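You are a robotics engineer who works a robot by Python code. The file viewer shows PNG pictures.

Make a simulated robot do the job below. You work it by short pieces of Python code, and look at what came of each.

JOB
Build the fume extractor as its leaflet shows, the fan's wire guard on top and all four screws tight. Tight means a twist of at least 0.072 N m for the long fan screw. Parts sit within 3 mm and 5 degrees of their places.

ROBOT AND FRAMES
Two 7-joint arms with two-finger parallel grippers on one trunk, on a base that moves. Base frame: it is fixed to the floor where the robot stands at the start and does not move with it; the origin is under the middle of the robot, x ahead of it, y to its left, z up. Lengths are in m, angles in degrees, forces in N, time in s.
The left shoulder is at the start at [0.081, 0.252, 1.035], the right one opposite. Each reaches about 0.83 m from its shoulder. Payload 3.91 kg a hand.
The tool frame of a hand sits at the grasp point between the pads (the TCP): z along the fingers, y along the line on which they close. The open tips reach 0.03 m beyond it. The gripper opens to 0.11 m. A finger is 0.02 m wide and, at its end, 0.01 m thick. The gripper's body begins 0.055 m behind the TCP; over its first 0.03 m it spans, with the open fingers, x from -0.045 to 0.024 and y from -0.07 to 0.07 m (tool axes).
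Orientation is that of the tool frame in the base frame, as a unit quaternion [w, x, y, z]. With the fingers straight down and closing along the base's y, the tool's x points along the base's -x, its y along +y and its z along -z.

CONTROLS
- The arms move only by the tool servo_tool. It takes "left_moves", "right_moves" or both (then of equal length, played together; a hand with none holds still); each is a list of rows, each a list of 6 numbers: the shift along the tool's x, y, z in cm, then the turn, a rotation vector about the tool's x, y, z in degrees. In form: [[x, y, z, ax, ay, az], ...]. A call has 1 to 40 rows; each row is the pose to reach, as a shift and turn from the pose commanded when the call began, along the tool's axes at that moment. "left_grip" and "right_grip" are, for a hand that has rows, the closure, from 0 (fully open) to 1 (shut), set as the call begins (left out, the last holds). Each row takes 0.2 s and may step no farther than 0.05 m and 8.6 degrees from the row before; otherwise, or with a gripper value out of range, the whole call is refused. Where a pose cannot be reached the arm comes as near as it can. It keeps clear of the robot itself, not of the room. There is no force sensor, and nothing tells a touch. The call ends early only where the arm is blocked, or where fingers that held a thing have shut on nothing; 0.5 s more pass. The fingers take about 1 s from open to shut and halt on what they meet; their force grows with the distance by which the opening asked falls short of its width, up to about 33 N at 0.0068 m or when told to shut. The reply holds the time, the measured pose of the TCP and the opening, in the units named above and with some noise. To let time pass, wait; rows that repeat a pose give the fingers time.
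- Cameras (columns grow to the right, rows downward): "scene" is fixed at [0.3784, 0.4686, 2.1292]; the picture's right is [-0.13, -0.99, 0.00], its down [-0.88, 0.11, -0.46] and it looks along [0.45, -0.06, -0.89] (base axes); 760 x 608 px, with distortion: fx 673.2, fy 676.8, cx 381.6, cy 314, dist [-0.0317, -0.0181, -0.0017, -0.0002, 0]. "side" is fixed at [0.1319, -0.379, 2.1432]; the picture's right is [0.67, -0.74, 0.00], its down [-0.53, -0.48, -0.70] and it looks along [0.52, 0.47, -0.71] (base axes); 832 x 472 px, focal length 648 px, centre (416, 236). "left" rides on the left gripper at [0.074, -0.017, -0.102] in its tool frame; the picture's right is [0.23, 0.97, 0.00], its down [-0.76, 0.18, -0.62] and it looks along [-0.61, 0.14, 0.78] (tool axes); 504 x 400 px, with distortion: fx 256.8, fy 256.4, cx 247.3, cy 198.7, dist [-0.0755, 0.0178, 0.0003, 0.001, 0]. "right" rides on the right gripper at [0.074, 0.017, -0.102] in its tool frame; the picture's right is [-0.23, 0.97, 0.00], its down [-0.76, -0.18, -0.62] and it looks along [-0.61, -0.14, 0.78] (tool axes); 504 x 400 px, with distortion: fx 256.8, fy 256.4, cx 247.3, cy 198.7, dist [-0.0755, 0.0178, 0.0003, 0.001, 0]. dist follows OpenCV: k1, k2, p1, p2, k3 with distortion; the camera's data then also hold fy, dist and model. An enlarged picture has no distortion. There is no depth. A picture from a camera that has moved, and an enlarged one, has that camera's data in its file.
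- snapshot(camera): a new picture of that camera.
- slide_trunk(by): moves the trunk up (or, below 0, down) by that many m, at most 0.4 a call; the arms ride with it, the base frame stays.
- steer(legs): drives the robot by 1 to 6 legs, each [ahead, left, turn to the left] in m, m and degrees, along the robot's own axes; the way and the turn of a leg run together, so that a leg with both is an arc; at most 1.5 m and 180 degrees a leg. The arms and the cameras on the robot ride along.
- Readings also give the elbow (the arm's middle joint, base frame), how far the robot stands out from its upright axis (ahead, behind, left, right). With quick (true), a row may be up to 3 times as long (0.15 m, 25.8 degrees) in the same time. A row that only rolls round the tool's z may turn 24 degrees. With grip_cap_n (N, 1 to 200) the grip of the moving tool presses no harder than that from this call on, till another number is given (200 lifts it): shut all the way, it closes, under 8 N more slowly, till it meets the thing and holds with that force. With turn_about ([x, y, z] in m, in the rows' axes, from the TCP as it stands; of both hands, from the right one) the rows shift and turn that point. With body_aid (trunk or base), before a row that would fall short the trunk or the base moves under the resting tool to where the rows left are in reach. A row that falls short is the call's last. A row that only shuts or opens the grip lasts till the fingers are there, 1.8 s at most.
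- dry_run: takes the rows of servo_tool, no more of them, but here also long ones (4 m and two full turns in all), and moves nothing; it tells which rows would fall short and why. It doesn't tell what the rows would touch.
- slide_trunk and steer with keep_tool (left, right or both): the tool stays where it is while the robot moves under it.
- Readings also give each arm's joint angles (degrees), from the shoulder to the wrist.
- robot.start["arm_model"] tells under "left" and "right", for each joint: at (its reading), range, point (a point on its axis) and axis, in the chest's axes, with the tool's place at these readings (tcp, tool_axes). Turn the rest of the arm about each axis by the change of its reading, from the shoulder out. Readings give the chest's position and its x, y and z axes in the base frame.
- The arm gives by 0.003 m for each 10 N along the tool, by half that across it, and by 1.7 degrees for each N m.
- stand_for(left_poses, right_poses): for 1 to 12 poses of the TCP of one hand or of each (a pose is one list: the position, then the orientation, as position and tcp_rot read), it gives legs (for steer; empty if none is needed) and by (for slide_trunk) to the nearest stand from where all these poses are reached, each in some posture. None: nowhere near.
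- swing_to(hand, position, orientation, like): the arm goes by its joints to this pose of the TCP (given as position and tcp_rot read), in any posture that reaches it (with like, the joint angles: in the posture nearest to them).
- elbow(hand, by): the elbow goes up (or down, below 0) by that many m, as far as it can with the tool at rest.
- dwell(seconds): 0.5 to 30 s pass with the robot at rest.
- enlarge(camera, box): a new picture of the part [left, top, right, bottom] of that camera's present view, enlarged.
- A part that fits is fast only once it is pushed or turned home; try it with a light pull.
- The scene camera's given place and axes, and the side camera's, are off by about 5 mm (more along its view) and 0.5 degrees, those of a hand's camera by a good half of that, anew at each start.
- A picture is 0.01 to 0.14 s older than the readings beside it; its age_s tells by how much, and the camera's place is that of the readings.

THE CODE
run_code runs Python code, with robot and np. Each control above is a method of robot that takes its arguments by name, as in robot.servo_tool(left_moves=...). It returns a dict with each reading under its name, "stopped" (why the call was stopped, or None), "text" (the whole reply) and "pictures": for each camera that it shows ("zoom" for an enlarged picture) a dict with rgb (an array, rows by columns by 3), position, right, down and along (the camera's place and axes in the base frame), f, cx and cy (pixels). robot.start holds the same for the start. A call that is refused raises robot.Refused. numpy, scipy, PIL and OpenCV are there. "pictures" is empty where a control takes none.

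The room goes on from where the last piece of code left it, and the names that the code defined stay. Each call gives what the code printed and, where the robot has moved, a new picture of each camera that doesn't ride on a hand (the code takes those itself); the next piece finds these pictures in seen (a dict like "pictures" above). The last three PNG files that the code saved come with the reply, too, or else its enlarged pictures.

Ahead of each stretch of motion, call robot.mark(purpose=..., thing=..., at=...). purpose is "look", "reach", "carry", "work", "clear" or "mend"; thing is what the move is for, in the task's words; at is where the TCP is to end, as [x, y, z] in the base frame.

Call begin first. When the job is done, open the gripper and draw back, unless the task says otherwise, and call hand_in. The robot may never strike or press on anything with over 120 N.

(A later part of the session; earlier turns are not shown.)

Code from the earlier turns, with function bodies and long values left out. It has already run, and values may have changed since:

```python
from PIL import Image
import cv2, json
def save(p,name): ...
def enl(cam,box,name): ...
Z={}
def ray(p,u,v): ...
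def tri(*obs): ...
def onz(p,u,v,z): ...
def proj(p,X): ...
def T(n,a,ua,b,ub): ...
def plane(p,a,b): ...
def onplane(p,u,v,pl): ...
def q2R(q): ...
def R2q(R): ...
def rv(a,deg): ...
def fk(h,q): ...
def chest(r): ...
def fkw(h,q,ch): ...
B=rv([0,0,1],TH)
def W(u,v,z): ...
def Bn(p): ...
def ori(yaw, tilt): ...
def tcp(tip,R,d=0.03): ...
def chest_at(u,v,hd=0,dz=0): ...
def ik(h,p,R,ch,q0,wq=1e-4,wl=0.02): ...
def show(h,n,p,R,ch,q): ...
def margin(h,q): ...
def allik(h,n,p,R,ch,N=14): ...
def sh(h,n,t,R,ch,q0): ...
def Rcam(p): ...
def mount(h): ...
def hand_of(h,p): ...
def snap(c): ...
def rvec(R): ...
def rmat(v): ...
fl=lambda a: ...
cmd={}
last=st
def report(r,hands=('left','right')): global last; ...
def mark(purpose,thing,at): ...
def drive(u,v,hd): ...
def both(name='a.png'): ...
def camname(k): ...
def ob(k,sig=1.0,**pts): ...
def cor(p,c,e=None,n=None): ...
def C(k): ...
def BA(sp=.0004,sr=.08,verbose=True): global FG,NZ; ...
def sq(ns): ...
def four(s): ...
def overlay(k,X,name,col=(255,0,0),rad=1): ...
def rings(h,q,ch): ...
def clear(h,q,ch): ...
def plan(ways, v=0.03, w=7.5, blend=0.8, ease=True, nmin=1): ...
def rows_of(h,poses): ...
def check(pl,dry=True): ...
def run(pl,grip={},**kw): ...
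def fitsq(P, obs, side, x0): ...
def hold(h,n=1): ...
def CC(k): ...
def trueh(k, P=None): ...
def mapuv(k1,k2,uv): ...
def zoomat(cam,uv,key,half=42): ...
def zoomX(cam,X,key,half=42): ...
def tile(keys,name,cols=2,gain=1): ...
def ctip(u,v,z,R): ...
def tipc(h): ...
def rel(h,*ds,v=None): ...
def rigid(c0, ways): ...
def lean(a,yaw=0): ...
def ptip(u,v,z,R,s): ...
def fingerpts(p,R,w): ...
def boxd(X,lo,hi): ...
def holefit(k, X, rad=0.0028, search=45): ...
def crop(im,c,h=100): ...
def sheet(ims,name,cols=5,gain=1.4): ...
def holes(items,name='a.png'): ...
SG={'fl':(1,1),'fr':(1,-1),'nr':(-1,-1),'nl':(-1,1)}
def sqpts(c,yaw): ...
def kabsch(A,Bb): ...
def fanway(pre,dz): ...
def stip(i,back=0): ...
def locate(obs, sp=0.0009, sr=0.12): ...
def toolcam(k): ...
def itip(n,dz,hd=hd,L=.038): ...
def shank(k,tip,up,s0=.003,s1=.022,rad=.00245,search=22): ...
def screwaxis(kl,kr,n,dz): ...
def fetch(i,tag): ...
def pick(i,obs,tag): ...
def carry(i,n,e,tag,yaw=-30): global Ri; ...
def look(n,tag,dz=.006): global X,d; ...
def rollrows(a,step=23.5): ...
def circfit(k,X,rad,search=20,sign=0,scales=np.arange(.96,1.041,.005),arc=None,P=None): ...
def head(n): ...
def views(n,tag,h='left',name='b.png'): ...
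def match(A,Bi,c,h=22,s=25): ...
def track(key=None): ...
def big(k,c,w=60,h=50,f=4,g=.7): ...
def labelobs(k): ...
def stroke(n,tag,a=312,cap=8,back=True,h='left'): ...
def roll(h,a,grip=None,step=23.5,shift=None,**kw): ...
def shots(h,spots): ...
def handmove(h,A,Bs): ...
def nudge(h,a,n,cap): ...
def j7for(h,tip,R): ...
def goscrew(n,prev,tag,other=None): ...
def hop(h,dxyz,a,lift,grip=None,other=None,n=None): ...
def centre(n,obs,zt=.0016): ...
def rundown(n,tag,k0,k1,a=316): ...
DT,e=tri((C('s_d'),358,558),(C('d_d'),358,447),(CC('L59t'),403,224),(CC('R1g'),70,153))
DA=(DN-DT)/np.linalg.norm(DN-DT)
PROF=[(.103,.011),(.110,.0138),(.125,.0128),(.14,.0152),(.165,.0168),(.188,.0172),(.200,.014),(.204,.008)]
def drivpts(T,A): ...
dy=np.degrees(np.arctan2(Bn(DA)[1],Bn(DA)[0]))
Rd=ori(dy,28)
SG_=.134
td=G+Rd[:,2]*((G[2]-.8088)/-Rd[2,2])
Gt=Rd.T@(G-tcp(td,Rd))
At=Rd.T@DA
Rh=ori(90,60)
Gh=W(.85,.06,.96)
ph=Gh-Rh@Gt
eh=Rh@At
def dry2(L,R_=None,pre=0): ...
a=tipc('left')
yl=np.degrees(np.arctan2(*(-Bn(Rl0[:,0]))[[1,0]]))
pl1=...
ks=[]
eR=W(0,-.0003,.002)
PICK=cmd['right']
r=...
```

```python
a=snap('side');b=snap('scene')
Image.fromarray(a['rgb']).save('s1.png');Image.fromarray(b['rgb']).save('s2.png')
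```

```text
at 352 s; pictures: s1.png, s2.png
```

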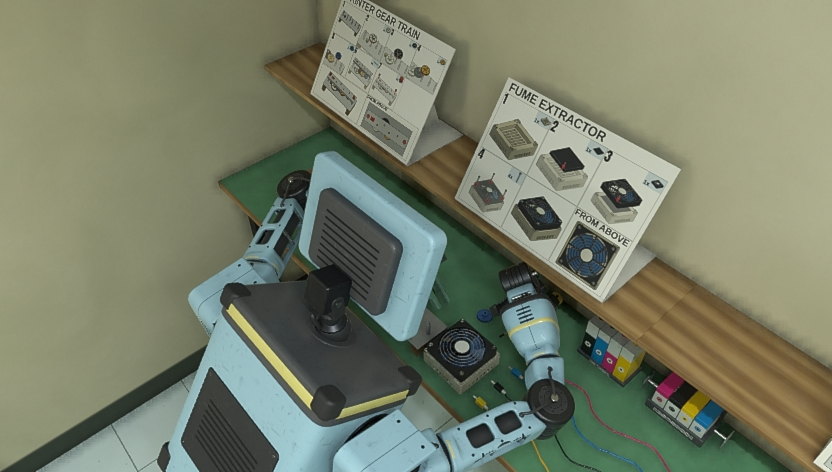

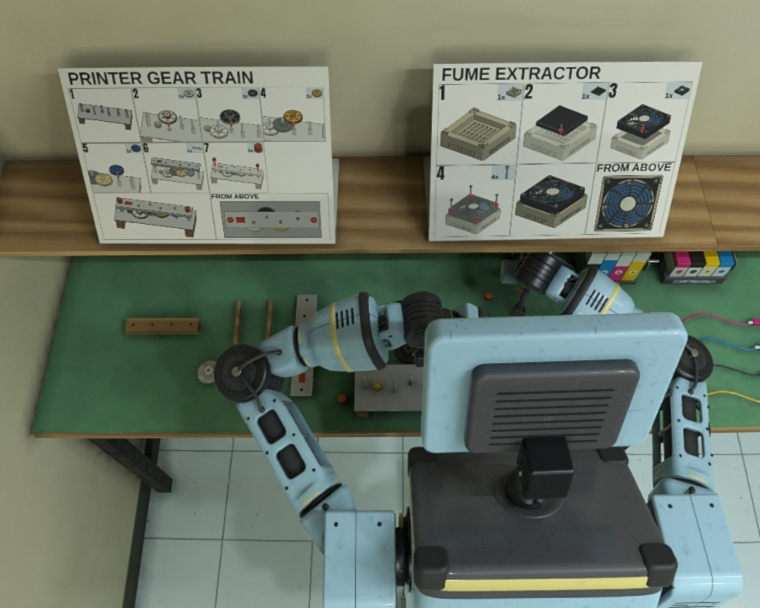

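```python
print(PROF); print('Gt',Gt,'At',At,'SG',SG_); print('Rh',Rh,'ph',Bn(ph),'Gh',Bn(Gh),'eh',Bn(eh)); print(Bn(DT),Bn(DA))
print(last['text'])
for n in ['fl','fr','nr','nl']: print(n,Bn(head(n)))
```

```text
[(0.103, 0.011), (0.11, 0.0138), (0.125, 0.0128), (0.14, 0.0152), (0.165, 0.0168), (0.188, 0.0172), (0.2, 0.014), (0.204, 0.008)]
Gt [-0.      0.      0.0246] At [-0.9051 -0.      0.4251] SG 0.134
Rh [[-0.0588 -0.9931  0.1018]
 [-0.4965  0.1175  0.86  ]
 [-0.866   0.     -0.5   ]] ph [0.85   0.0387 0.9723] Gh [0.85 0.06 0.96] eh [0.     0.8207 0.5713]
[0.9529 0.2156 0.8069] [ 0.9933 -0.1047  0.0496]
clock: 352.0
left_position: [0.8452, 0.2022, 1.0228]
left_tcp_rot: [0.271, 0.683, 0.605, -0.306]
left_opening: 0.0175
left_joint angles: [129.4, 38.3, -74.0, 119.7, 109.2, -56.6, -7.3]
left_elbow: [0.8336, 0.6391, 1.0649]
right_position: [1.0873, 0.0741, 0.8539]
right_tcp_rot: [0.243, 0.109, 0.964, -0.024]
right_opening: 0.0302
right_joint angles: [114.6, 19.0, -76.9, 79.5, 54.0, -85.2, 63.9]
right_elbow: [0.7855, -0.1302, 0.9816]
right joints allow a turn about the tool's z of: [150.0, -240.0]
trunk travel left (down, up): [-0.292, 0.222]
robot x, y, heading: [0.4285, 0.2503, -6.8]
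stands out: [0.701, 0.317, 0.506, 0.407]
chest position: [0.4926, 0.2411, 1.0417]
chest axes: [[0.8227, -0.0983, -0.5599], [0.1187, 0.9929, 0.0], [0.556, -0.0665, 0.8285]]
fl [0.8934 0.2881 0.8696]
fr [0.8932 0.1832 0.8696]
nr [0.7883 0.1835 0.8696]
nl [0.7886 0.2884 0.8696]
at 352 s; pictures: none, as the robot has not moved
```

```python
Z['d80']=robot.enlarge(camera='side',box=[540,290,680,400])['pictures']['zoom'];zoomat('left',(365,150),'L80',50);Z['R80']=snap('right');zoomat('scene',(615,270),'s80',60)
Image.fromarray(Z['d80']['rgb']).save('a.png');tile(['L80','R80'],'b.png',gain=1.3);Image.fromarray(Z['s80']['rgb']).save('c.png')
```

```text
at 352 s; pictures: a.png, b.png, c.png
```

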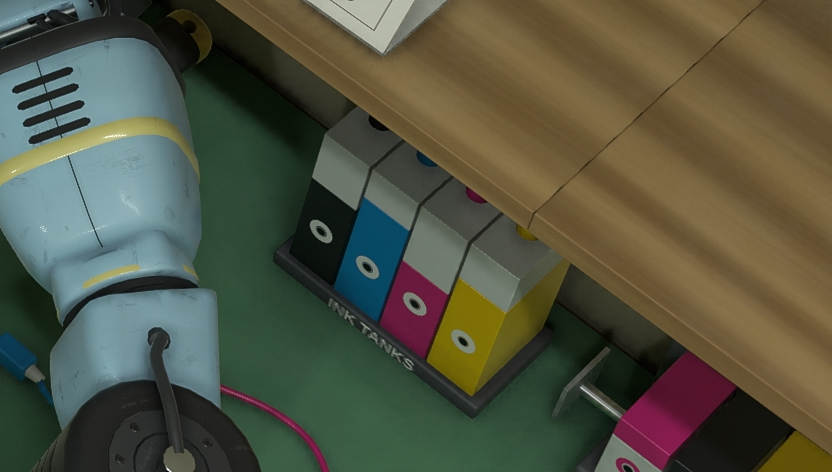

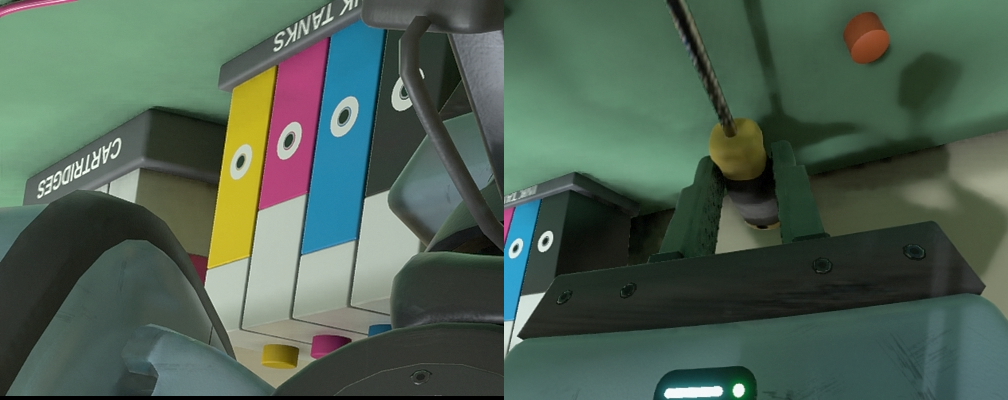

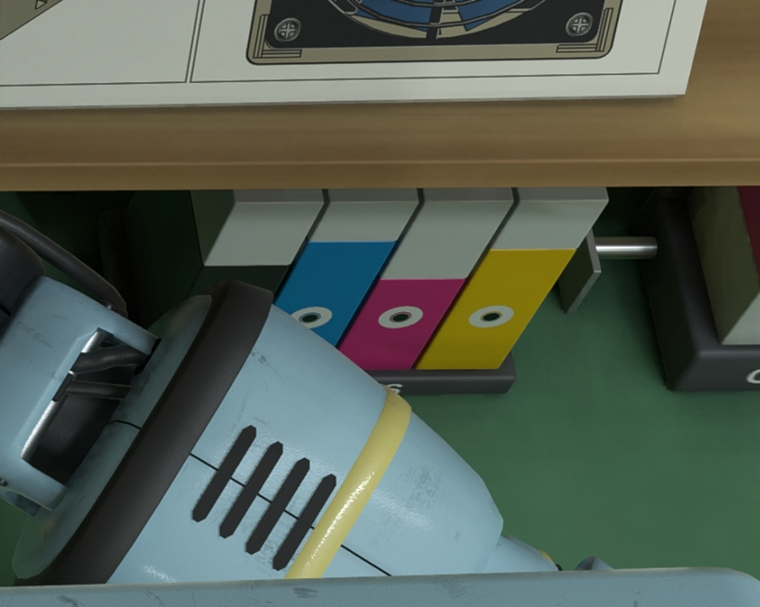

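```python
X,e=tri((C('d80'),325,135),(C('s80'),235,203));print(Bn(X),e)
X,e=tri((C('d80'),521,280),(C('s80'),607,200));print(Bn(X),e)
print(Bn(onz(C('d80'),274,255,.81)),Bn(onz(C('d80'),474,413,.81)))
BOX={'ink':((1.06,-.07,.8),(1.18,.075,.98)),'housing':((.775,.17,.8),(.907,.302,.872)),'table':((.735,-2,.7),(1.18,2,.816)),'pegs':((.76,.32,.8),(.89,.58,.887))}
def dbox(X,b):
    X=X@B;lo,hi=np.array(b[0]),np.array(b[1]);return np.linalg.norm(np.maximum(0,np.maximum(lo-X,X-hi)),axis=1).min()
def grid(x,y,z,s=.01): return np.stack(np.meshgrid(*[np.linspace(a,b,max(2,int((b-a)/s)+1)) for a,b in(x,y,z)]),-1).reshape(-1,3)
def handpts(h,op):
    t=mount(h)[0]
    return np.vstack([grid((-.045,.024),(-.07,.07),(-.085,-.055)),grid((-.045,.045),(-.06,.06),(-.17,-.085),.015),grid((-.01,.01),(op/2,op/2+.012),(-.055,.03)),grid((-.01,.01),(-op/2-.012,-op/2),(-.055,.03)),t+grid((-.02,.04),(-.03,.03),(-.035,.02),.015)])
DP=drivpts(Gt-At*SG_,At)
def clr(poses,P,names=BOX): 
    for n in names: print('  ',n,np.round([dbox(p+P@R.T,BOX[n])*1e3 for p,R in poses]).astype(int))
t0=Bn(tipc('right'));print(t0,dy)
wr=[(W(1.055,.155,.829),ori(dy+12,28),.018),(W(1.015,.125,.833),ori(22,29),.02),(W(.94,.10,.845),ori(42,33),.03),(W(.875,.065,.895),ori(66,45),.03),(ph+Rh[:,2]*.03,Rh,.03)]
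pl=plan({'right':wr});check(pl)
print('hand');clr(pl['right'],handpts('right',.03));print('driver');clr(pl['right'],DP)
print(np.array([Bn(p+R@(Gt-At*SG_)) for p,R in pl['right']]).round(3))
```

```text
[1.0804 0.063  0.9249] [0.0004, 0.0004]
[ 1.0813 -0.0629  0.9245] [0.0001, 0.0001]
[1.0749 0.069  0.81  ] [ 1.0749 -0.0691  0.81  ]
[1.0835 0.1996 0.8268] -6.016576599738037
right 17 rows; shelf mm [ 36  36  35  36  39  46  58  75  90 100 107 113 113 107  98  88  83] wall 0.994 low 0.911 margin 20 err 0.0000 [ 96.  74. -51. 111. 137. -69. -59.]
every row is in reach
hand
   ink [ 47  33  18   6  11  21  39  60  79  95 109 123 133 137 141 141 140]
   housing [ 18   9   2   3  25  34  34  51  50  56  69  83  95 106 118 129 134]
   table [ 6  7  8  9 10 12 16 20 26 37 50 64 78 85 90 96 99]
   pegs [ 74  97 121 138 146 156 163 169 185 207 218 230 239 245 251 258 262]
driver
   ink [ 97  85  73  61  53  48  54  66  84 102 120 140 156 168 179 189 194]
   housing [ 36  26  23  42  64  80  76  70  59  46  41  49  63  79  93 110 119]
   table [ 1  1  2  3  5  7 10 13 17 22 28 34 40 48 55 63 67]
   pegs [129 149 170 193 209 213 211 199 190 185 185 191 197 201 208 216 221]
[[ 0.943  0.202  0.825]
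 [ 0.933  0.178  0.826]
 [ 0.924  0.154  0.827]
 [ 0.913  0.128  0.827]
 [ 0.901  0.103  0.828]
 [ 0.888  0.077  0.829]
 [ 0.872  0.053  0.83 ]
 [ 0.854  0.03   0.83 ]
 [ 0.84   0.008  0.833]
 [ 0.833 -0.012  0.838]
 [ 0.828 -0.029  0.844]
 [ 0.824 -0.045  0.85 ]
 [ 0.826 -0.054  0.856]
 [ 0.832 -0.056  0.864]
 [ 0.839 -0.055  0.871]
 [ 0.847 -0.052  0.879]
 [ 0.85  -0.05   0.883]]
at 352 s; pictures: scene, side
```

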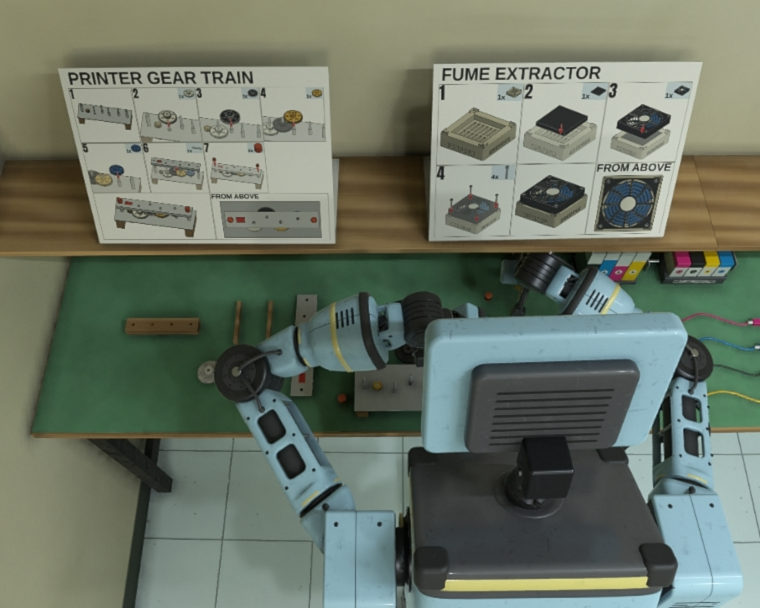

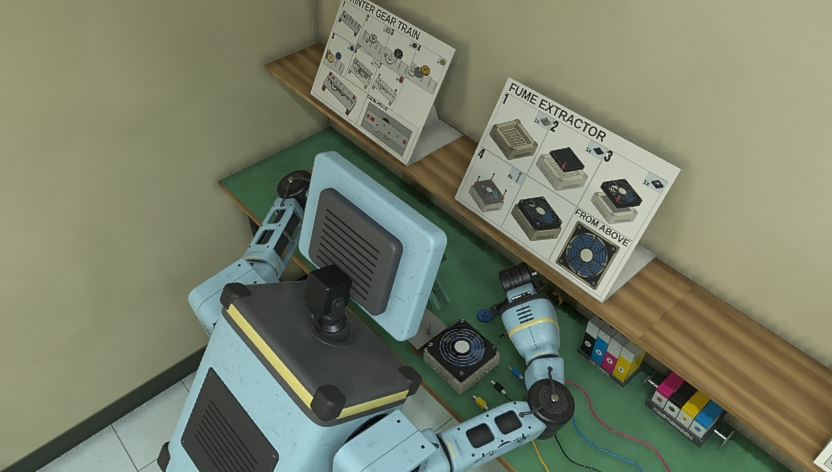

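```python
BOX['ink']=((1.075,-.07,.8),(1.18,.069,.94))
el=np.degrees(np.arcsin(eh[2]));Rl=ori(-90,90-el);print(el,Bn(Rl[:,2]))
wr=[(W(1.068,.158,.835),ori(dy+12,28),.018),(W(1.02,.125,.841),ori(22,29),.02),(W(.94,.10,.855),ori(42,33),.03),(W(.875,.07,.90),ori(66,45),.03),(ph+Rh[:,2]*.03,Rh,.03)]
tl=Gh+eh*(.207+.03-SG_);print(Bn(tl),Bn(tipc('left')))
l0,Rl0=tipc('left'),cmd['left'][1]
wl=[(l0,Rl0)]*3+[(l0+(tl-l0)*.3,ori(-90,50)),(tl,Rl)]
pl=plan({'right':wr,'left':wl});check(pl)
print('hand');clr(pl['right'],handpts('right',.03));print('driver');clr(pl['right'],DP)
print('lefthand');clr(pl['left'],handpts('left',.055))
from scipy.spatial import cKDTree
print([int(1e3*cKDTree(p+np.vstack([handpts('right',.03),DP])@R.T).query(p2+handpts('left',.055)@R2.T)[0].min()) for (p,R),(p2,R2) in zip(pl['right'],pl['left'])])
```

```text
34.841996308752314 [ 0.     -0.8207 -0.5713]
[0.85   0.1445 1.0188] [0.815 0.28  1.   ]
right 17 rows; shelf mm [ 34  32  30  28  30  37  50  68  84  96 104 111 112 105  97  87  82] wall 0.995 low 0.907 margin 20 err 0.0000 [ 92.  73. -46. 111. 136. -71. -58.]
left 17 rows; shelf mm [100 100 100 100 100 100 100 100  99  96  93  89  84  77  71  65  62] wall 0.450 low 1.002 margin 24 err 0.0000 [133.  18. -80. 102. 106. -45.  -6.]
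every row is in reach
hand
   ink [ 53  36  22  14  19  32  51  73  94 111 128 145 158 162 161 160 160]
   housing [ 20  14   8  11  33  42  41  57  50  55  67  80  93 105 117 129 134]
   table [ 8 11 14 16 18 21 24 29 35 45 57 69 82 88 92 96 99]
   pegs [ 77 103 130 145 151 160 167 172 187 205 215 226 235 242 250 258 262]
driver
   ink [102  90  77  67  60  58  64  79  99 118 136 156 172 184 196 207 211]
   housing [ 37  31  34  50  68  82  79  72  59  47  43  49  63  78  94 110 119]
   table [ 2  5  8 11 12 15 18 22 26 30 35 39 45 51 57 64 67]
   pegs [132 155 178 200 213 215 213 200 190 184 183 187 193 199 207 216 221]
lefthand
   ink [308 308 308 308 308 308 308 308 306 299 290 281 269 252 237 222 214]
   housing [121 121 121 121 121 121 121 121 121 122 124 125 127 130 123 118 117]
   table [174 174 174 174 174 174 174 174 174 174 174 174 174 174 174 173 173]
   pegs [103 103 103 103 103 103 103 103 103 103 103 103 103 103 103 103 104]
[93, 96, 100, 108, 123, 138, 143, 137, 140, 142, 149, 145, 123, 96, 70, 47, 38]
at 352 s; pictures: scene, side
```

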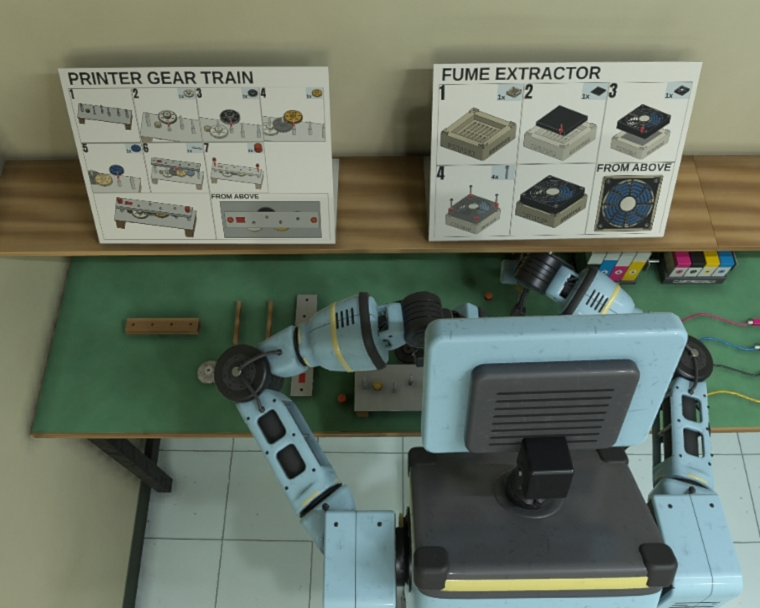

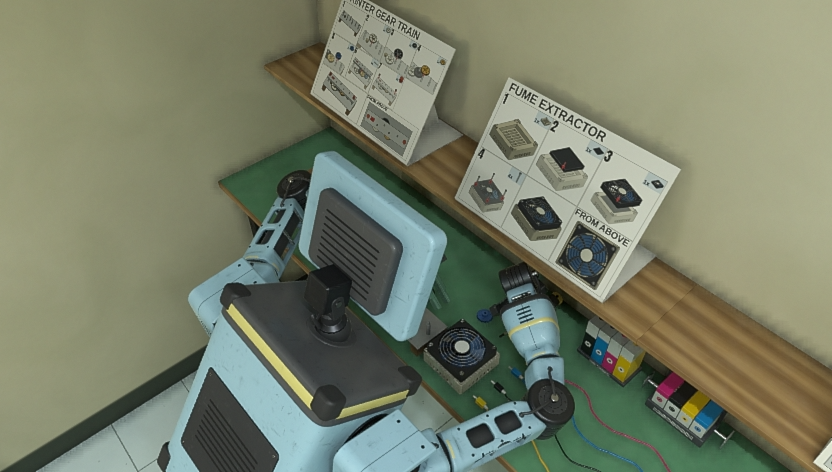

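```python
PLOUT=[cmd['right']]+list(pl['right'])
Z['R81']=snap('right')
mark('carry','screwdriver',ph)
r=run(pl,{'left':.055},grip_cap_n=200)
Z['L82'],Z['R82']=both('a.png')
```

```text
t 355.9 stopped None chest [0.4926, 0.2411, 1.0418] [0.8228, -0.0983, -0.5598]
right tipB [0.8494 0.0643 0.9581] open 0.0302 q [99.0, 74.6, -54.5, 110.7, 138.7, -68.8, -60.9] elbowB [ 0.59 -0.27  1.  ]
   cam-cmd mm [-0.56 -0.49  0.55] read-cmd [ 0.27 -0.2   0.31] rot [-0.128 -0.524 -0.492]
left tipB [0.8512 0.141  1.0233] open 0.0553 q [129.9, 16.8, -76.8, 101.4, 102.7, -48.3, -4.8] elbowB [0.8  0.62 1.07]
   cam-cmd mm [ 1.17 -3.51  4.39] read-cmd [ 1.01 -3.38  2.62] rot [-0.047 -0.174  0.092]
   clear [0.083 1.322 0.94 ]
   clear [0.06  0.567 1.01 ]
at 356 s; pictures: scene, side, a.png
```

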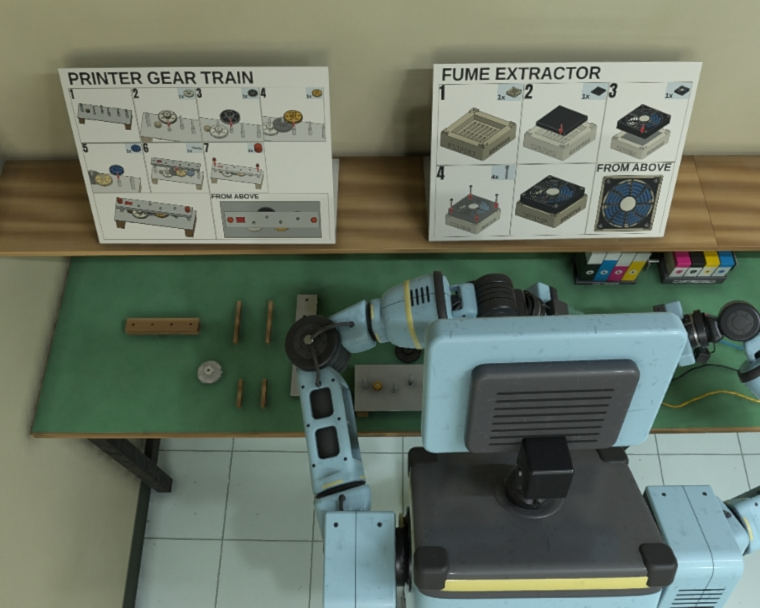

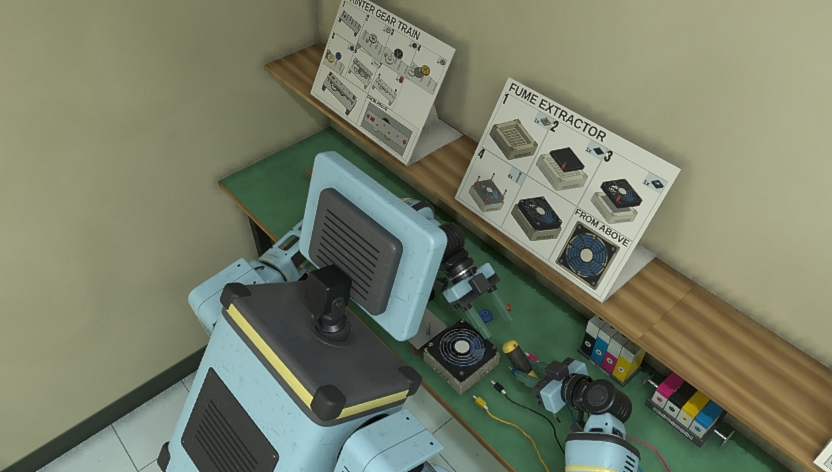

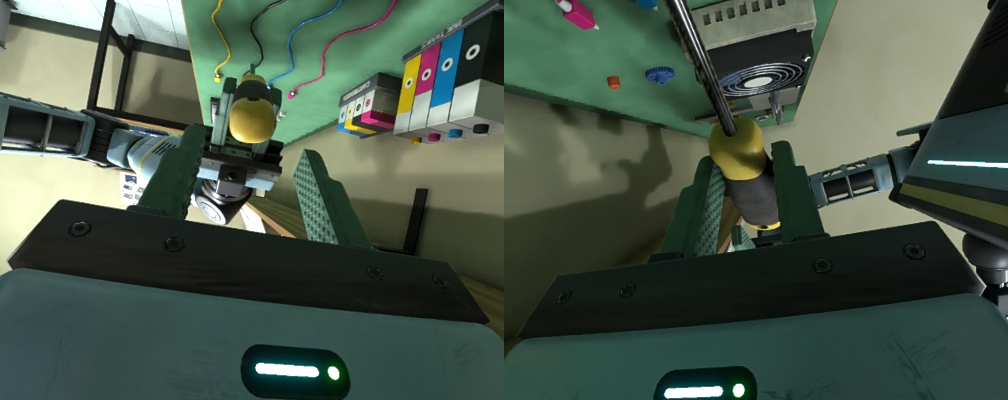

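```python
zoomat('left',(250,105),'L83',62);zoomat('right',(215,110),'R83',130);Z['d83']=robot.enlarge(camera='side',box=[440,290,600,410])['pictures']['zoom']
pR,RR_=trueh('R82',C('R82'));pL,RL_=trueh('L82',C('L82'))
Tw=pR+RR_@(Gt-At*SG_);Aw=RR_@At
X=drivpts(Tw,Aw)
def ov(k,X,col=(255,0,0),rad=.7):
    im=Z[k]['rgb'].copy()
    for uv in proj(C(k),np.array(X)):
        if np.abs(uv).max()<3000: cv2.circle(im,(int(uv[0]*16),int(uv[1]*16)),int(rad*16),col,-1,cv2.LINE_AA,4)
    return im
tile([ov('L83',X),ov('R83',X),'L83','R83'],'a.png',gain=1.2);Image.fromarray(ov('d83',X)).save('b.png')
print('in left tool frame tip',RL_.T@(Tw-pL),'axis',RL_.T@Aw)
```

```text
in left tool frame tip [ 0.0068 -0.0008  0.2665] axis [-0.0122 -0.0079 -0.9999]
at 356 s; pictures: a.png, b.png
```

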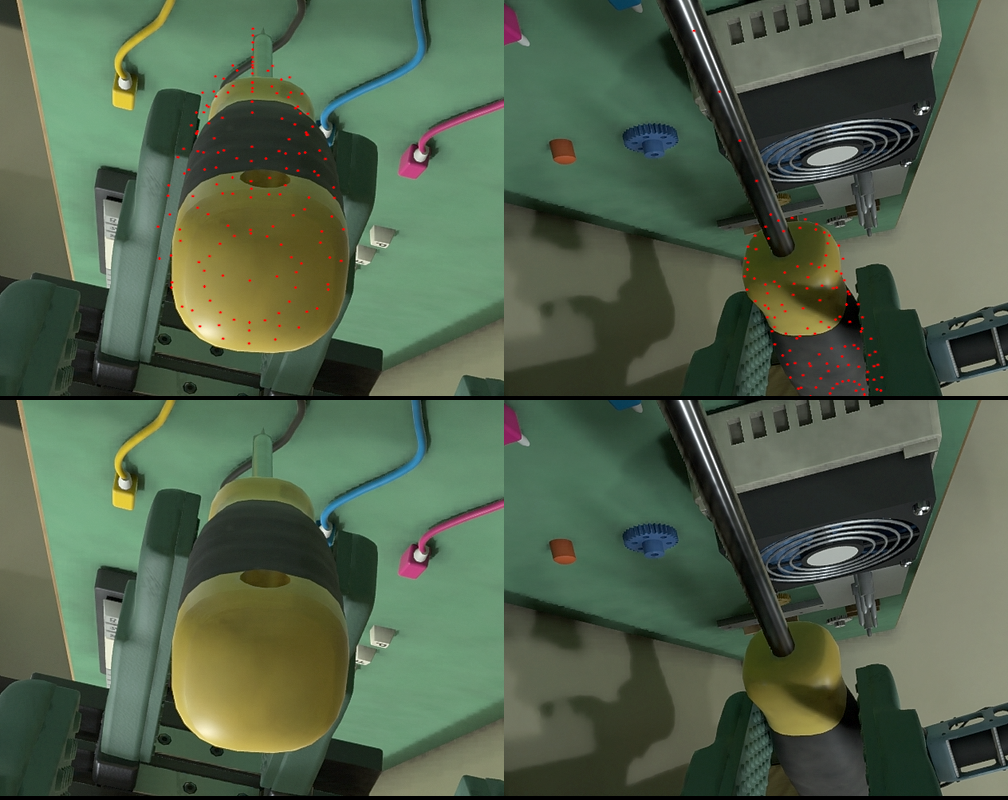

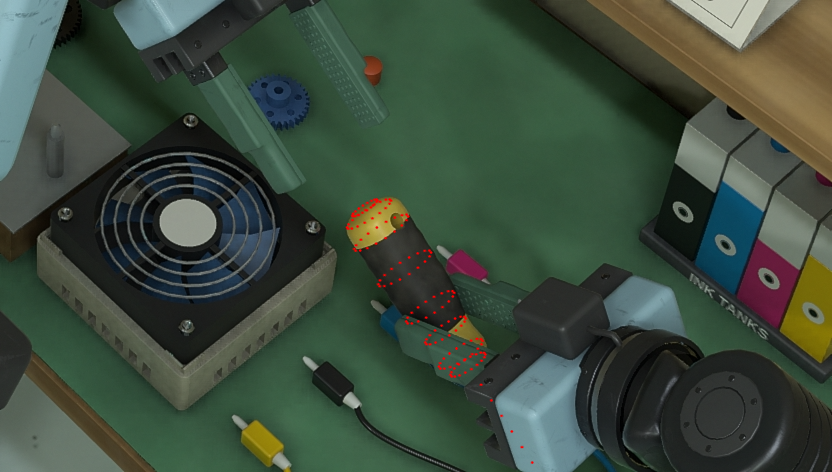

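```python
p0,Ra=cmd['left']
tipL=np.array([.0066,.0022,.2665]);dirL=np.array([.013,.0145,1.]);dirL/=np.linalg.norm(dirL)
Rn=Ra@rv([0,1,0],.75)@rv([1,0,0],-.8)
pt=lambda s:p0+Ra@(tipL-dirL*s)
pl=plan({'left':[(pt(.218),Rn,.014),(pt(.157),Rn,.018)]});check(pl,False)
mark('reach','screwdriver',pl['left'][-1][0]);r=run(pl)
Z['L84'],Z['R84']=snap('left'),snap('right');zoomat('left',(250,140),'L85',100);zoomat('right',(240,190),'R85',80);Z['d85']=robot.enlarge(camera='side',box=[460,310,580,400])['pictures']['zoom']
tile(['L85','R85'],'a.png',gain=1.3);Image.fromarray(Z['d85']['rgb']).save('b.png')
```

```text
left 6 rows; shelf mm [62 62 62 62 62 62] wall 0.568 low 0.997 margin 31 err 0.0000 [127.   8. -82.  96.  94. -44.  -1.]
t 357.5 stopped None chest [0.4925, 0.2411, 1.0421] [0.8229, -0.0984, -0.5596]
left tipB [0.848  0.0808 0.973 ] open 0.0553 q [127.8, 7.3, -82.4, 95.5, 94.9, -43.2, -1.1] elbowB [0.81 0.56 1.06]
   cam-cmd mm [-1.82 -1.05  3.27] read-cmd [-1.09 -2.72  1.87] rot [ 0.108 -0.136  0.253]
   clear [0.062 0.626 1.   ]
at 357 s; pictures: scene, side, a.png, b.png
```

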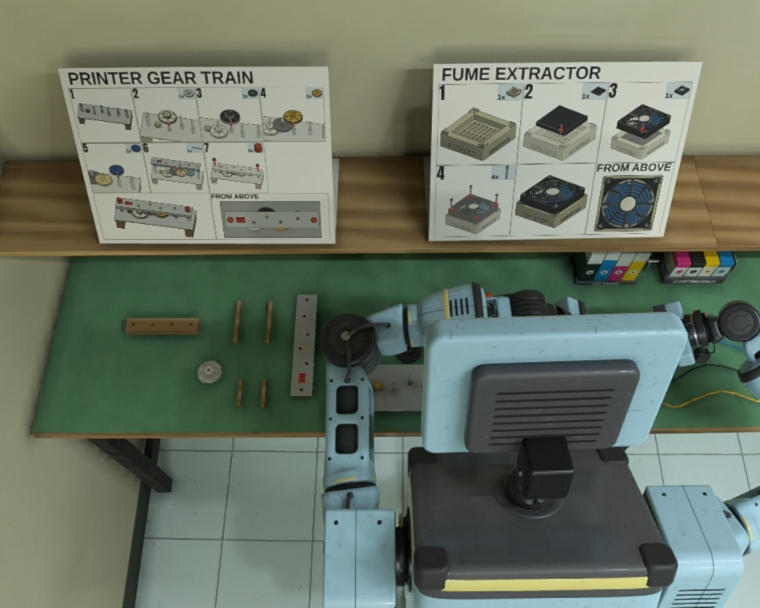

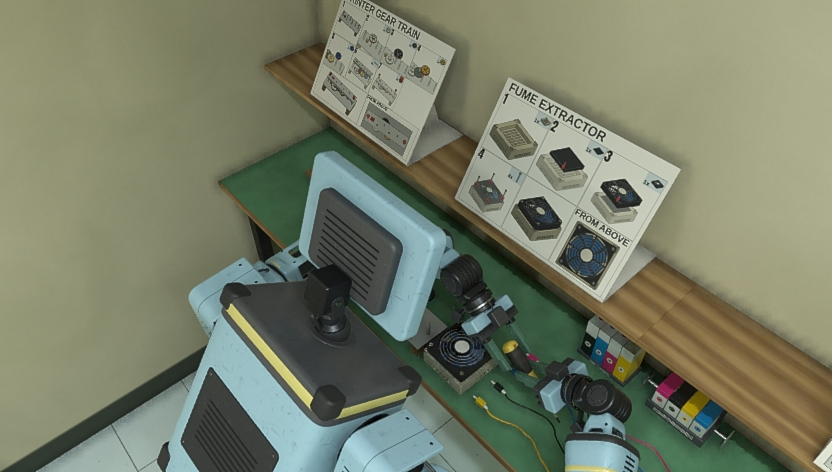

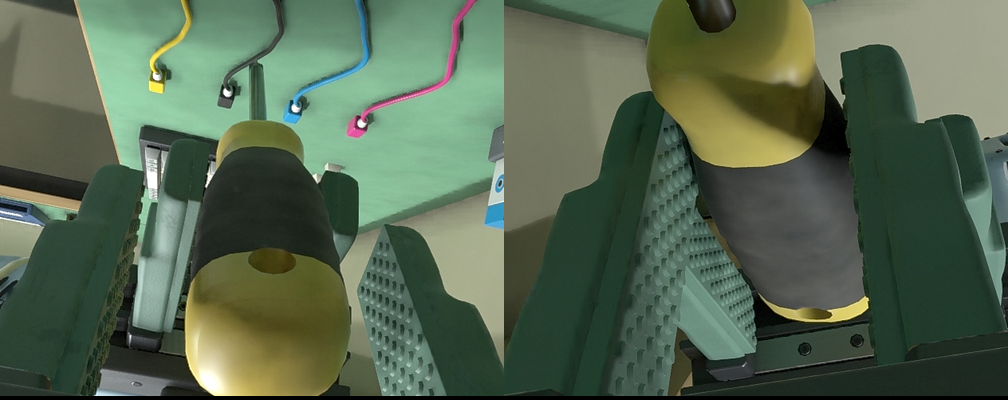

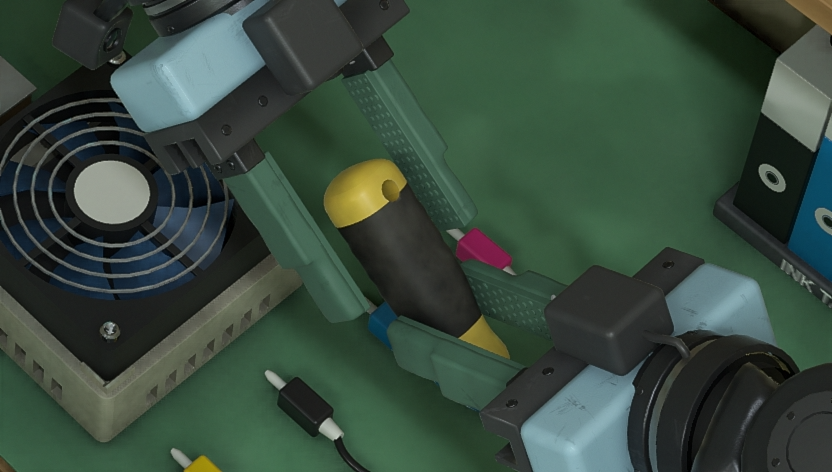

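```python
def ovt(k,X,col=(255,0,0),rad=.8):
    im=Z[k]['rgb'].copy()
    for uv in proj(toolcam(k),np.array(X)):
        if np.abs(uv).max()<3000: cv2.circle(im,(int(uv[0]*16),int(uv[1]*16)),int(rad*16),col,-1,cv2.LINE_AA,4)
    return im
zoomat('left',(250,145),'L86',105)
X=drivpts(np.array([0,0,.187]),np.array([0,0,-1.]))
Image.fromarray(cv2.resize(ovt('L86',X),None,fx=2,fy=2,interpolation=cv2.INTER_CUBIC)).save('a.png')
pR,RR_=trueh('R84',C('R84'));pL,RL_=trueh('L84',C('L84'))
Tw=pR+RR_@(Gt-At*SG_);Aw=RR_@At;print('in left tool frame tip',RL_.T@(Tw-pL),'axis',RL_.T@Aw)
```

```text
in left tool frame tip [-0.0021  0.0012  0.1887] axis [ 0.0051  0.0067 -1.    ]
at 357 s; pictures: a.png
```

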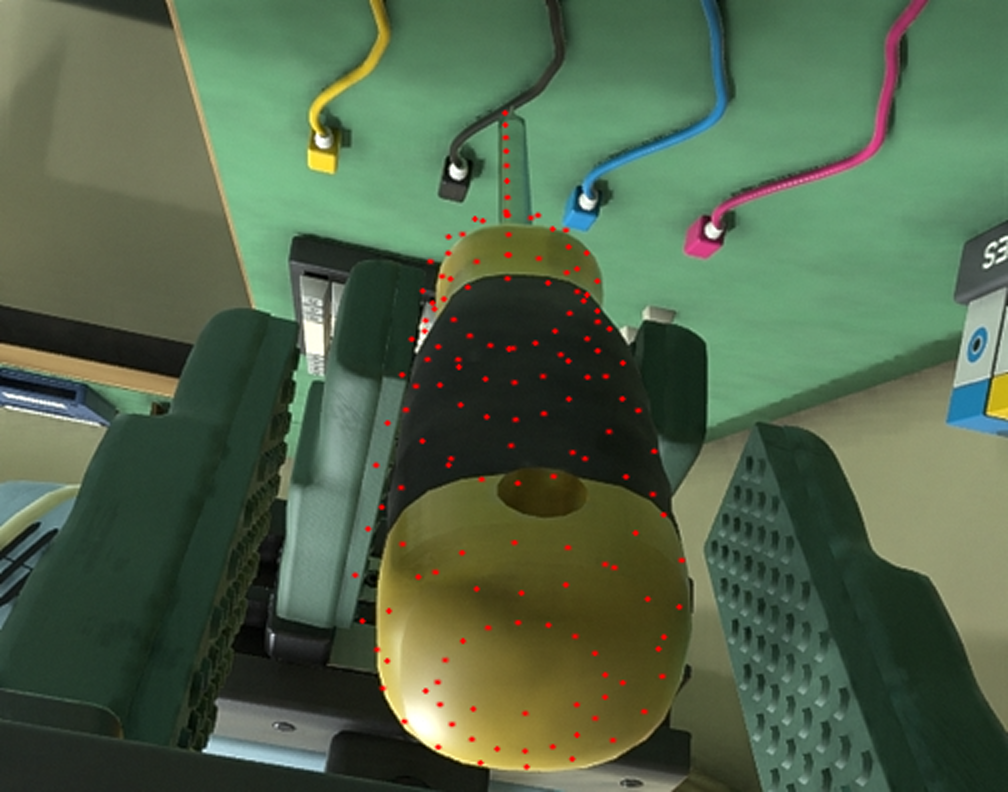

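```python
p0,Ra=cmd['left'];pl={'left':[(p0+Ra@np.array([-.0007,.0012,0]),Ra)]*2}
r=run(pl,{'left':0.0},grip_cap_n=200)
print(r['text'])
zoomat('left',(250,145),'L87',105);zoomat('right',(215,130),'R87',130)
tile([ovt('L87',X),'R87'],'a.png',gain=1.2)
HO={'left':cmd['left'],'right':cmd['right']}
```

```text
t 358.1 stopped None chest [0.4925, 0.2411, 1.0421] [0.8229, -0.0984, -0.5595]
left tipB [0.8516 0.079  0.975 ] open 0.0324 q [127.7, 7.1, -82.3, 95.0, 95.0, -43.4, -1.5] elbowB [0.81 0.56 1.06]
   cam-cmd mm [ 0.47 -2.45  4.69] read-cmd [-1.6  -3.05  3.7 ] rot [ 0.007 -0.079  0.275]
   clear [0.061 0.627 1.   ]
clock: 358.1
left_position: [0.8553, 0.0023, 0.9914]
left_tcp_rot: [0.308, 0.664, 0.592, -0.337]
left_opening: 0.0324
left_joint angles: [127.7, 7.1, -82.3, 95.0, 95.0, -43.4, -1.5]
left_elbow: [0.8726, 0.4612, 1.0575]
right_position: [0.8487, -0.0617, 0.9726]
right_tcp_rot: [0.376, -0.578, 0.643, 0.334]
right_opening: 0.0302
right_joint angles: [98.9, 74.6, -54.5, 110.7, 138.7, -68.8, -60.9]
right_elbow: [0.5511, -0.3348, 1.0017]
left joints allow a turn about the tool's z of: [170.0, -210.0]
trunk travel left (down, up): [-0.292, 0.222]
robot x, y, heading: [0.4285, 0.2504, -6.8]
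stands out: [0.512, 0.317, 0.323, 0.639]
chest position: [0.4925, 0.2411, 1.0421]
chest axes: [[0.8229, -0.0984, -0.5595], [0.1187, 0.9929, 0.0], [0.5556, -0.0664, 0.8288]]
at 358 s; pictures: scene, side, a.png
```

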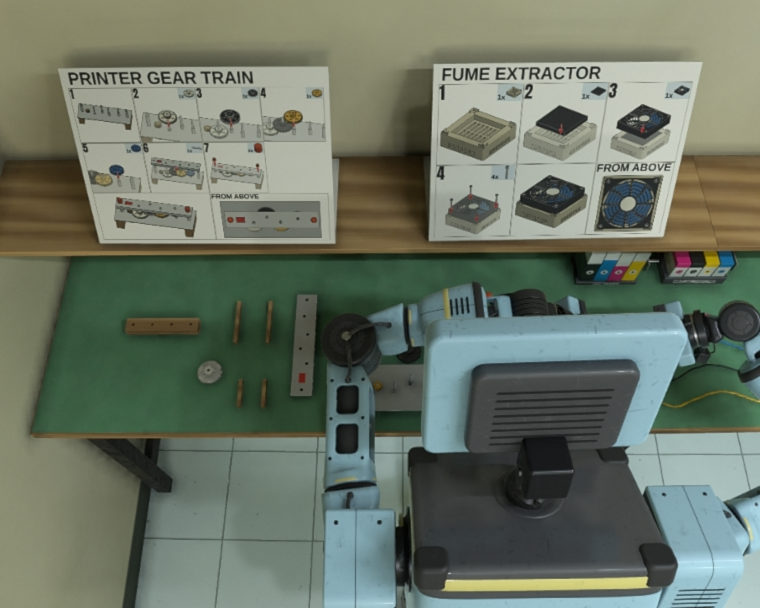

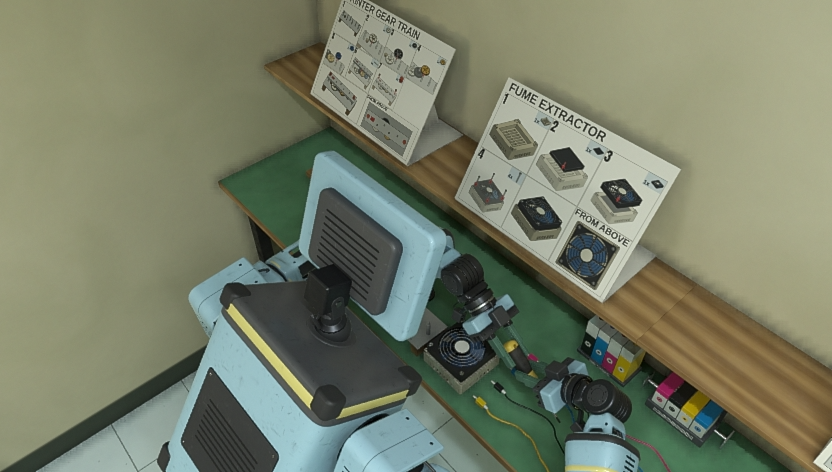

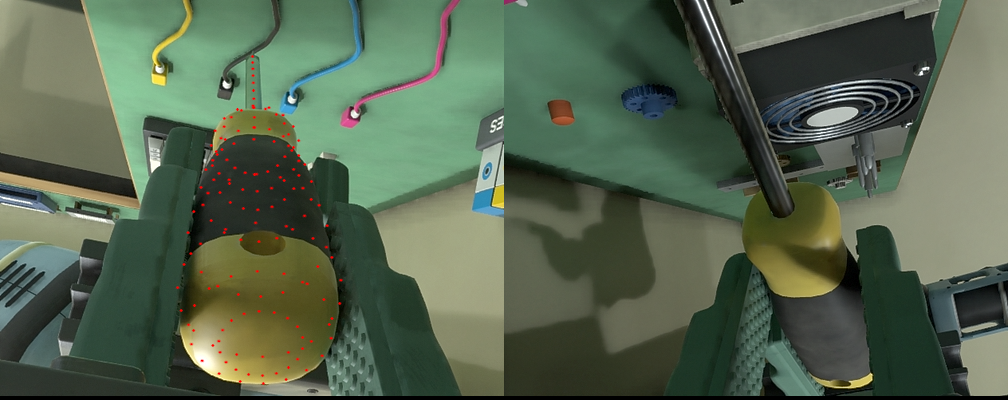

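```python
p0,Ra=cmd['right']
pl={'right':[(p0-Ra[:,2]*d,Ra) for d in (0,0,.003,.018,.042,.065,.075)]};check(pl,False)
mark('clear','screwdriver',pl['right'][-1][0]);r=run(pl,{'right':.11})
zoomat('left',(250,145),'L88',105)
print(r['left_opening'])
if r['left_opening']>.028:
    bl,br=r['left_position'],r['right_position']
    mark('carry','screwdriver',cmd['left'][0]+[0,0,.09])
    r=robot.slide_trunk(by=.09,keep_tool='right');print(r['text']);print(np.array(r['left_position'])-bl,np.array(r['right_position'])-br)
    cmd['left']=(cmd['left'][0]+[0,0,.09],cmd['left'][1]);report(r)
zoomat('left',(250,145),'L89',105);Z['R89']=snap('right')
tile([ovt('L88',X),ovt('L89',X),'R89'],'a.png',gain=1.2)
```

```text
right 7 rows; shelf mm [83 83 83 79 75 72 71] wall 1.320 low 0.926 margin 25 err 0.0000 [ 88.  75. -34. 103. 139. -83. -59.]
t 360.5 stopped None chest [0.4927, 0.241, 1.0416] [0.8226, -0.0983, -0.56]
right tipB [ 0.848  -0.0003  0.9943] open 0.1099 q [104.1, 79.0, -54.7, 102.5, 144.5, -79.6, -65.4] elbowB [ 0.56 -0.28  1.02]
   cam-cmd mm [-2.01 -0.09 -0.7 ] read-cmd [-1.33 -1.7  -0.09] rot [ 0.036 -0.364 -0.823]
   clear [0.074 1.387 0.956]
0.0324
clock: 362.5
left_position: [0.8561, 0.0037, 1.0795]
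left_tcp_rot: [0.308, 0.664, 0.591, -0.339]
left_opening: 0.0324
left_joint angles: [102.7, 0.0, -59.2, 92.0, 78.5, -65.8, -6.4]
left_elbow: [0.844, 0.4252, 1.0416]
right_position: [0.8394, -0.1257, 1.0086]
right_tcp_rot: [0.378, -0.577, 0.643, 0.331]
right_opening: 0.1099
right_joint angles: [91.2, 78.1, -61.2, 100.8, 142.9, -73.4, -77.2]
right_elbow: [0.5175, -0.3376, 1.088]
trunk travel left (down, up): [-0.382, 0.132]
robot x, y, heading: [0.4285, 0.2503, -6.8]
stands out: [0.525, 0.297, 0.318, 0.639]
chest position: [0.4775, 0.2442, 1.128]
chest axes: [[0.8736, -0.1044, -0.4753], [0.1187, 0.9929, 0.0001], [0.472, -0.0565, 0.8798]]
[0.0008 0.0014 0.0882] [-0.0001  0.0018 -0.0011]
t 362.5 stopped None chest [0.4775, 0.2442, 1.128] [0.8736, -0.1044, -0.4753]
left tipB [0.8515 0.0785 1.0639] open 0.0324 q [102.7, 0.0, -59.2, 92.0, 78.5, -65.8, -6.4] elbowB [0.79 0.52 1.04]
   cam-cmd mm [ 0.45 -2.86  3.58] read-cmd [-0.97 -1.57  1.8 ] rot [ 0.145 -0.261  0.366]
right tipB [ 0.8475 -0.0001  0.9937] open 0.1099 q [91.2, 78.1, -61.2, 100.8, 142.9, -73.4, -77.2] elbowB [ 0.55 -0.27  1.09]
   cam-cmd mm [-2.49 -0.   -1.26] read-cmd [-1.64  0.07 -1.19] rot [ 0.048 -0.437 -0.728]
at 362 s; pictures: scene, side, a.png
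```

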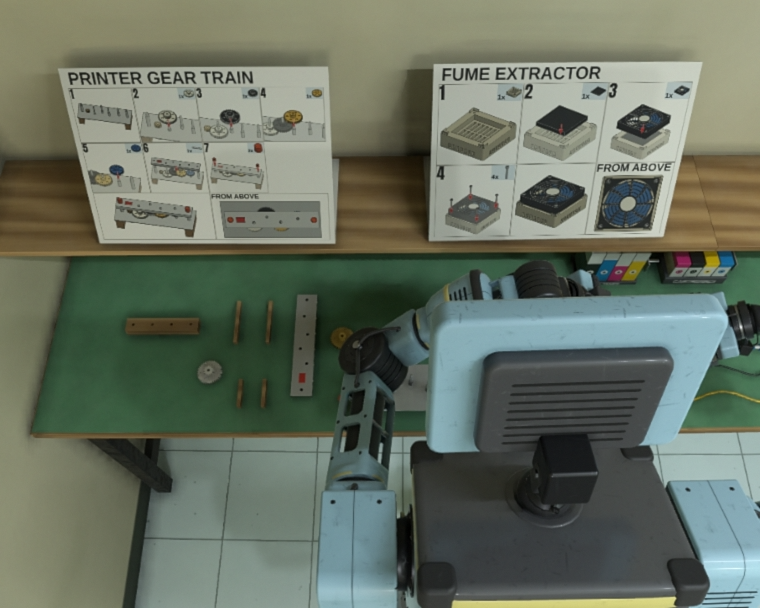

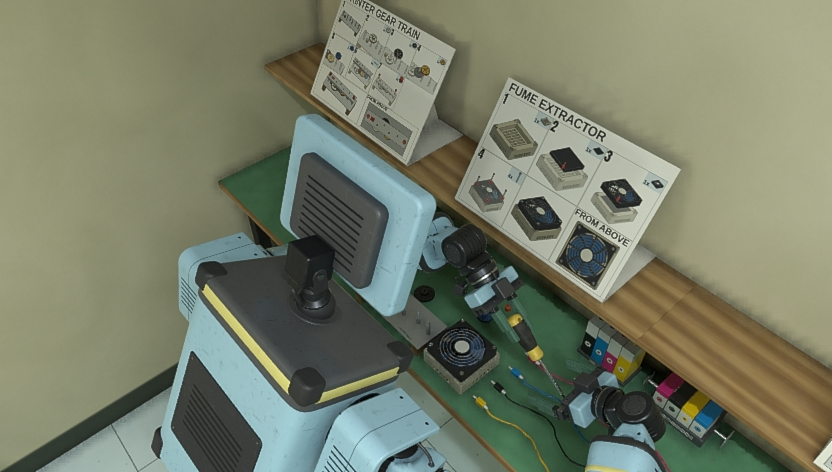

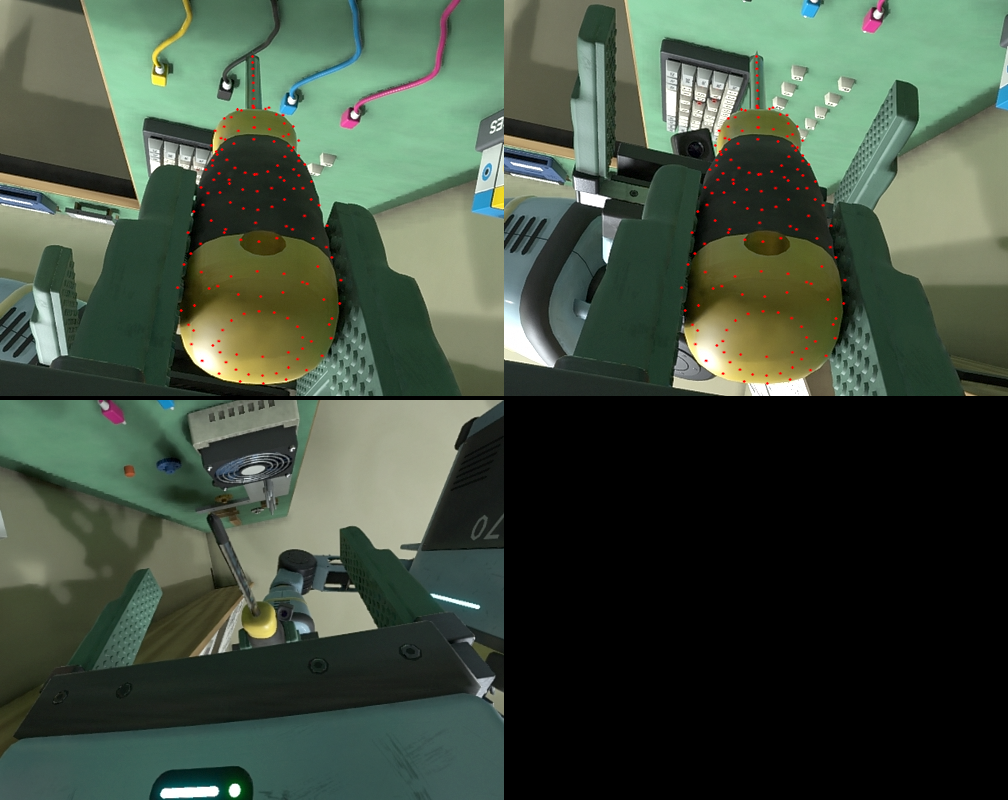

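```python
zoomat('right',(218,128),'R90',30);zoomat('left',(250,90),'L90',30);zoomat('right',(240,175),'R91',90)
Z['d90']=robot.enlarge(camera='side',box=[480,310,600,410])['pictures']['zoom']
tile(['R90','L90','R91'],'a.png',gain=1.6);Image.fromarray(Z['d90']['rgb']).save('b.png')
```

```text
at 362 s; pictures: a.png, b.png
```

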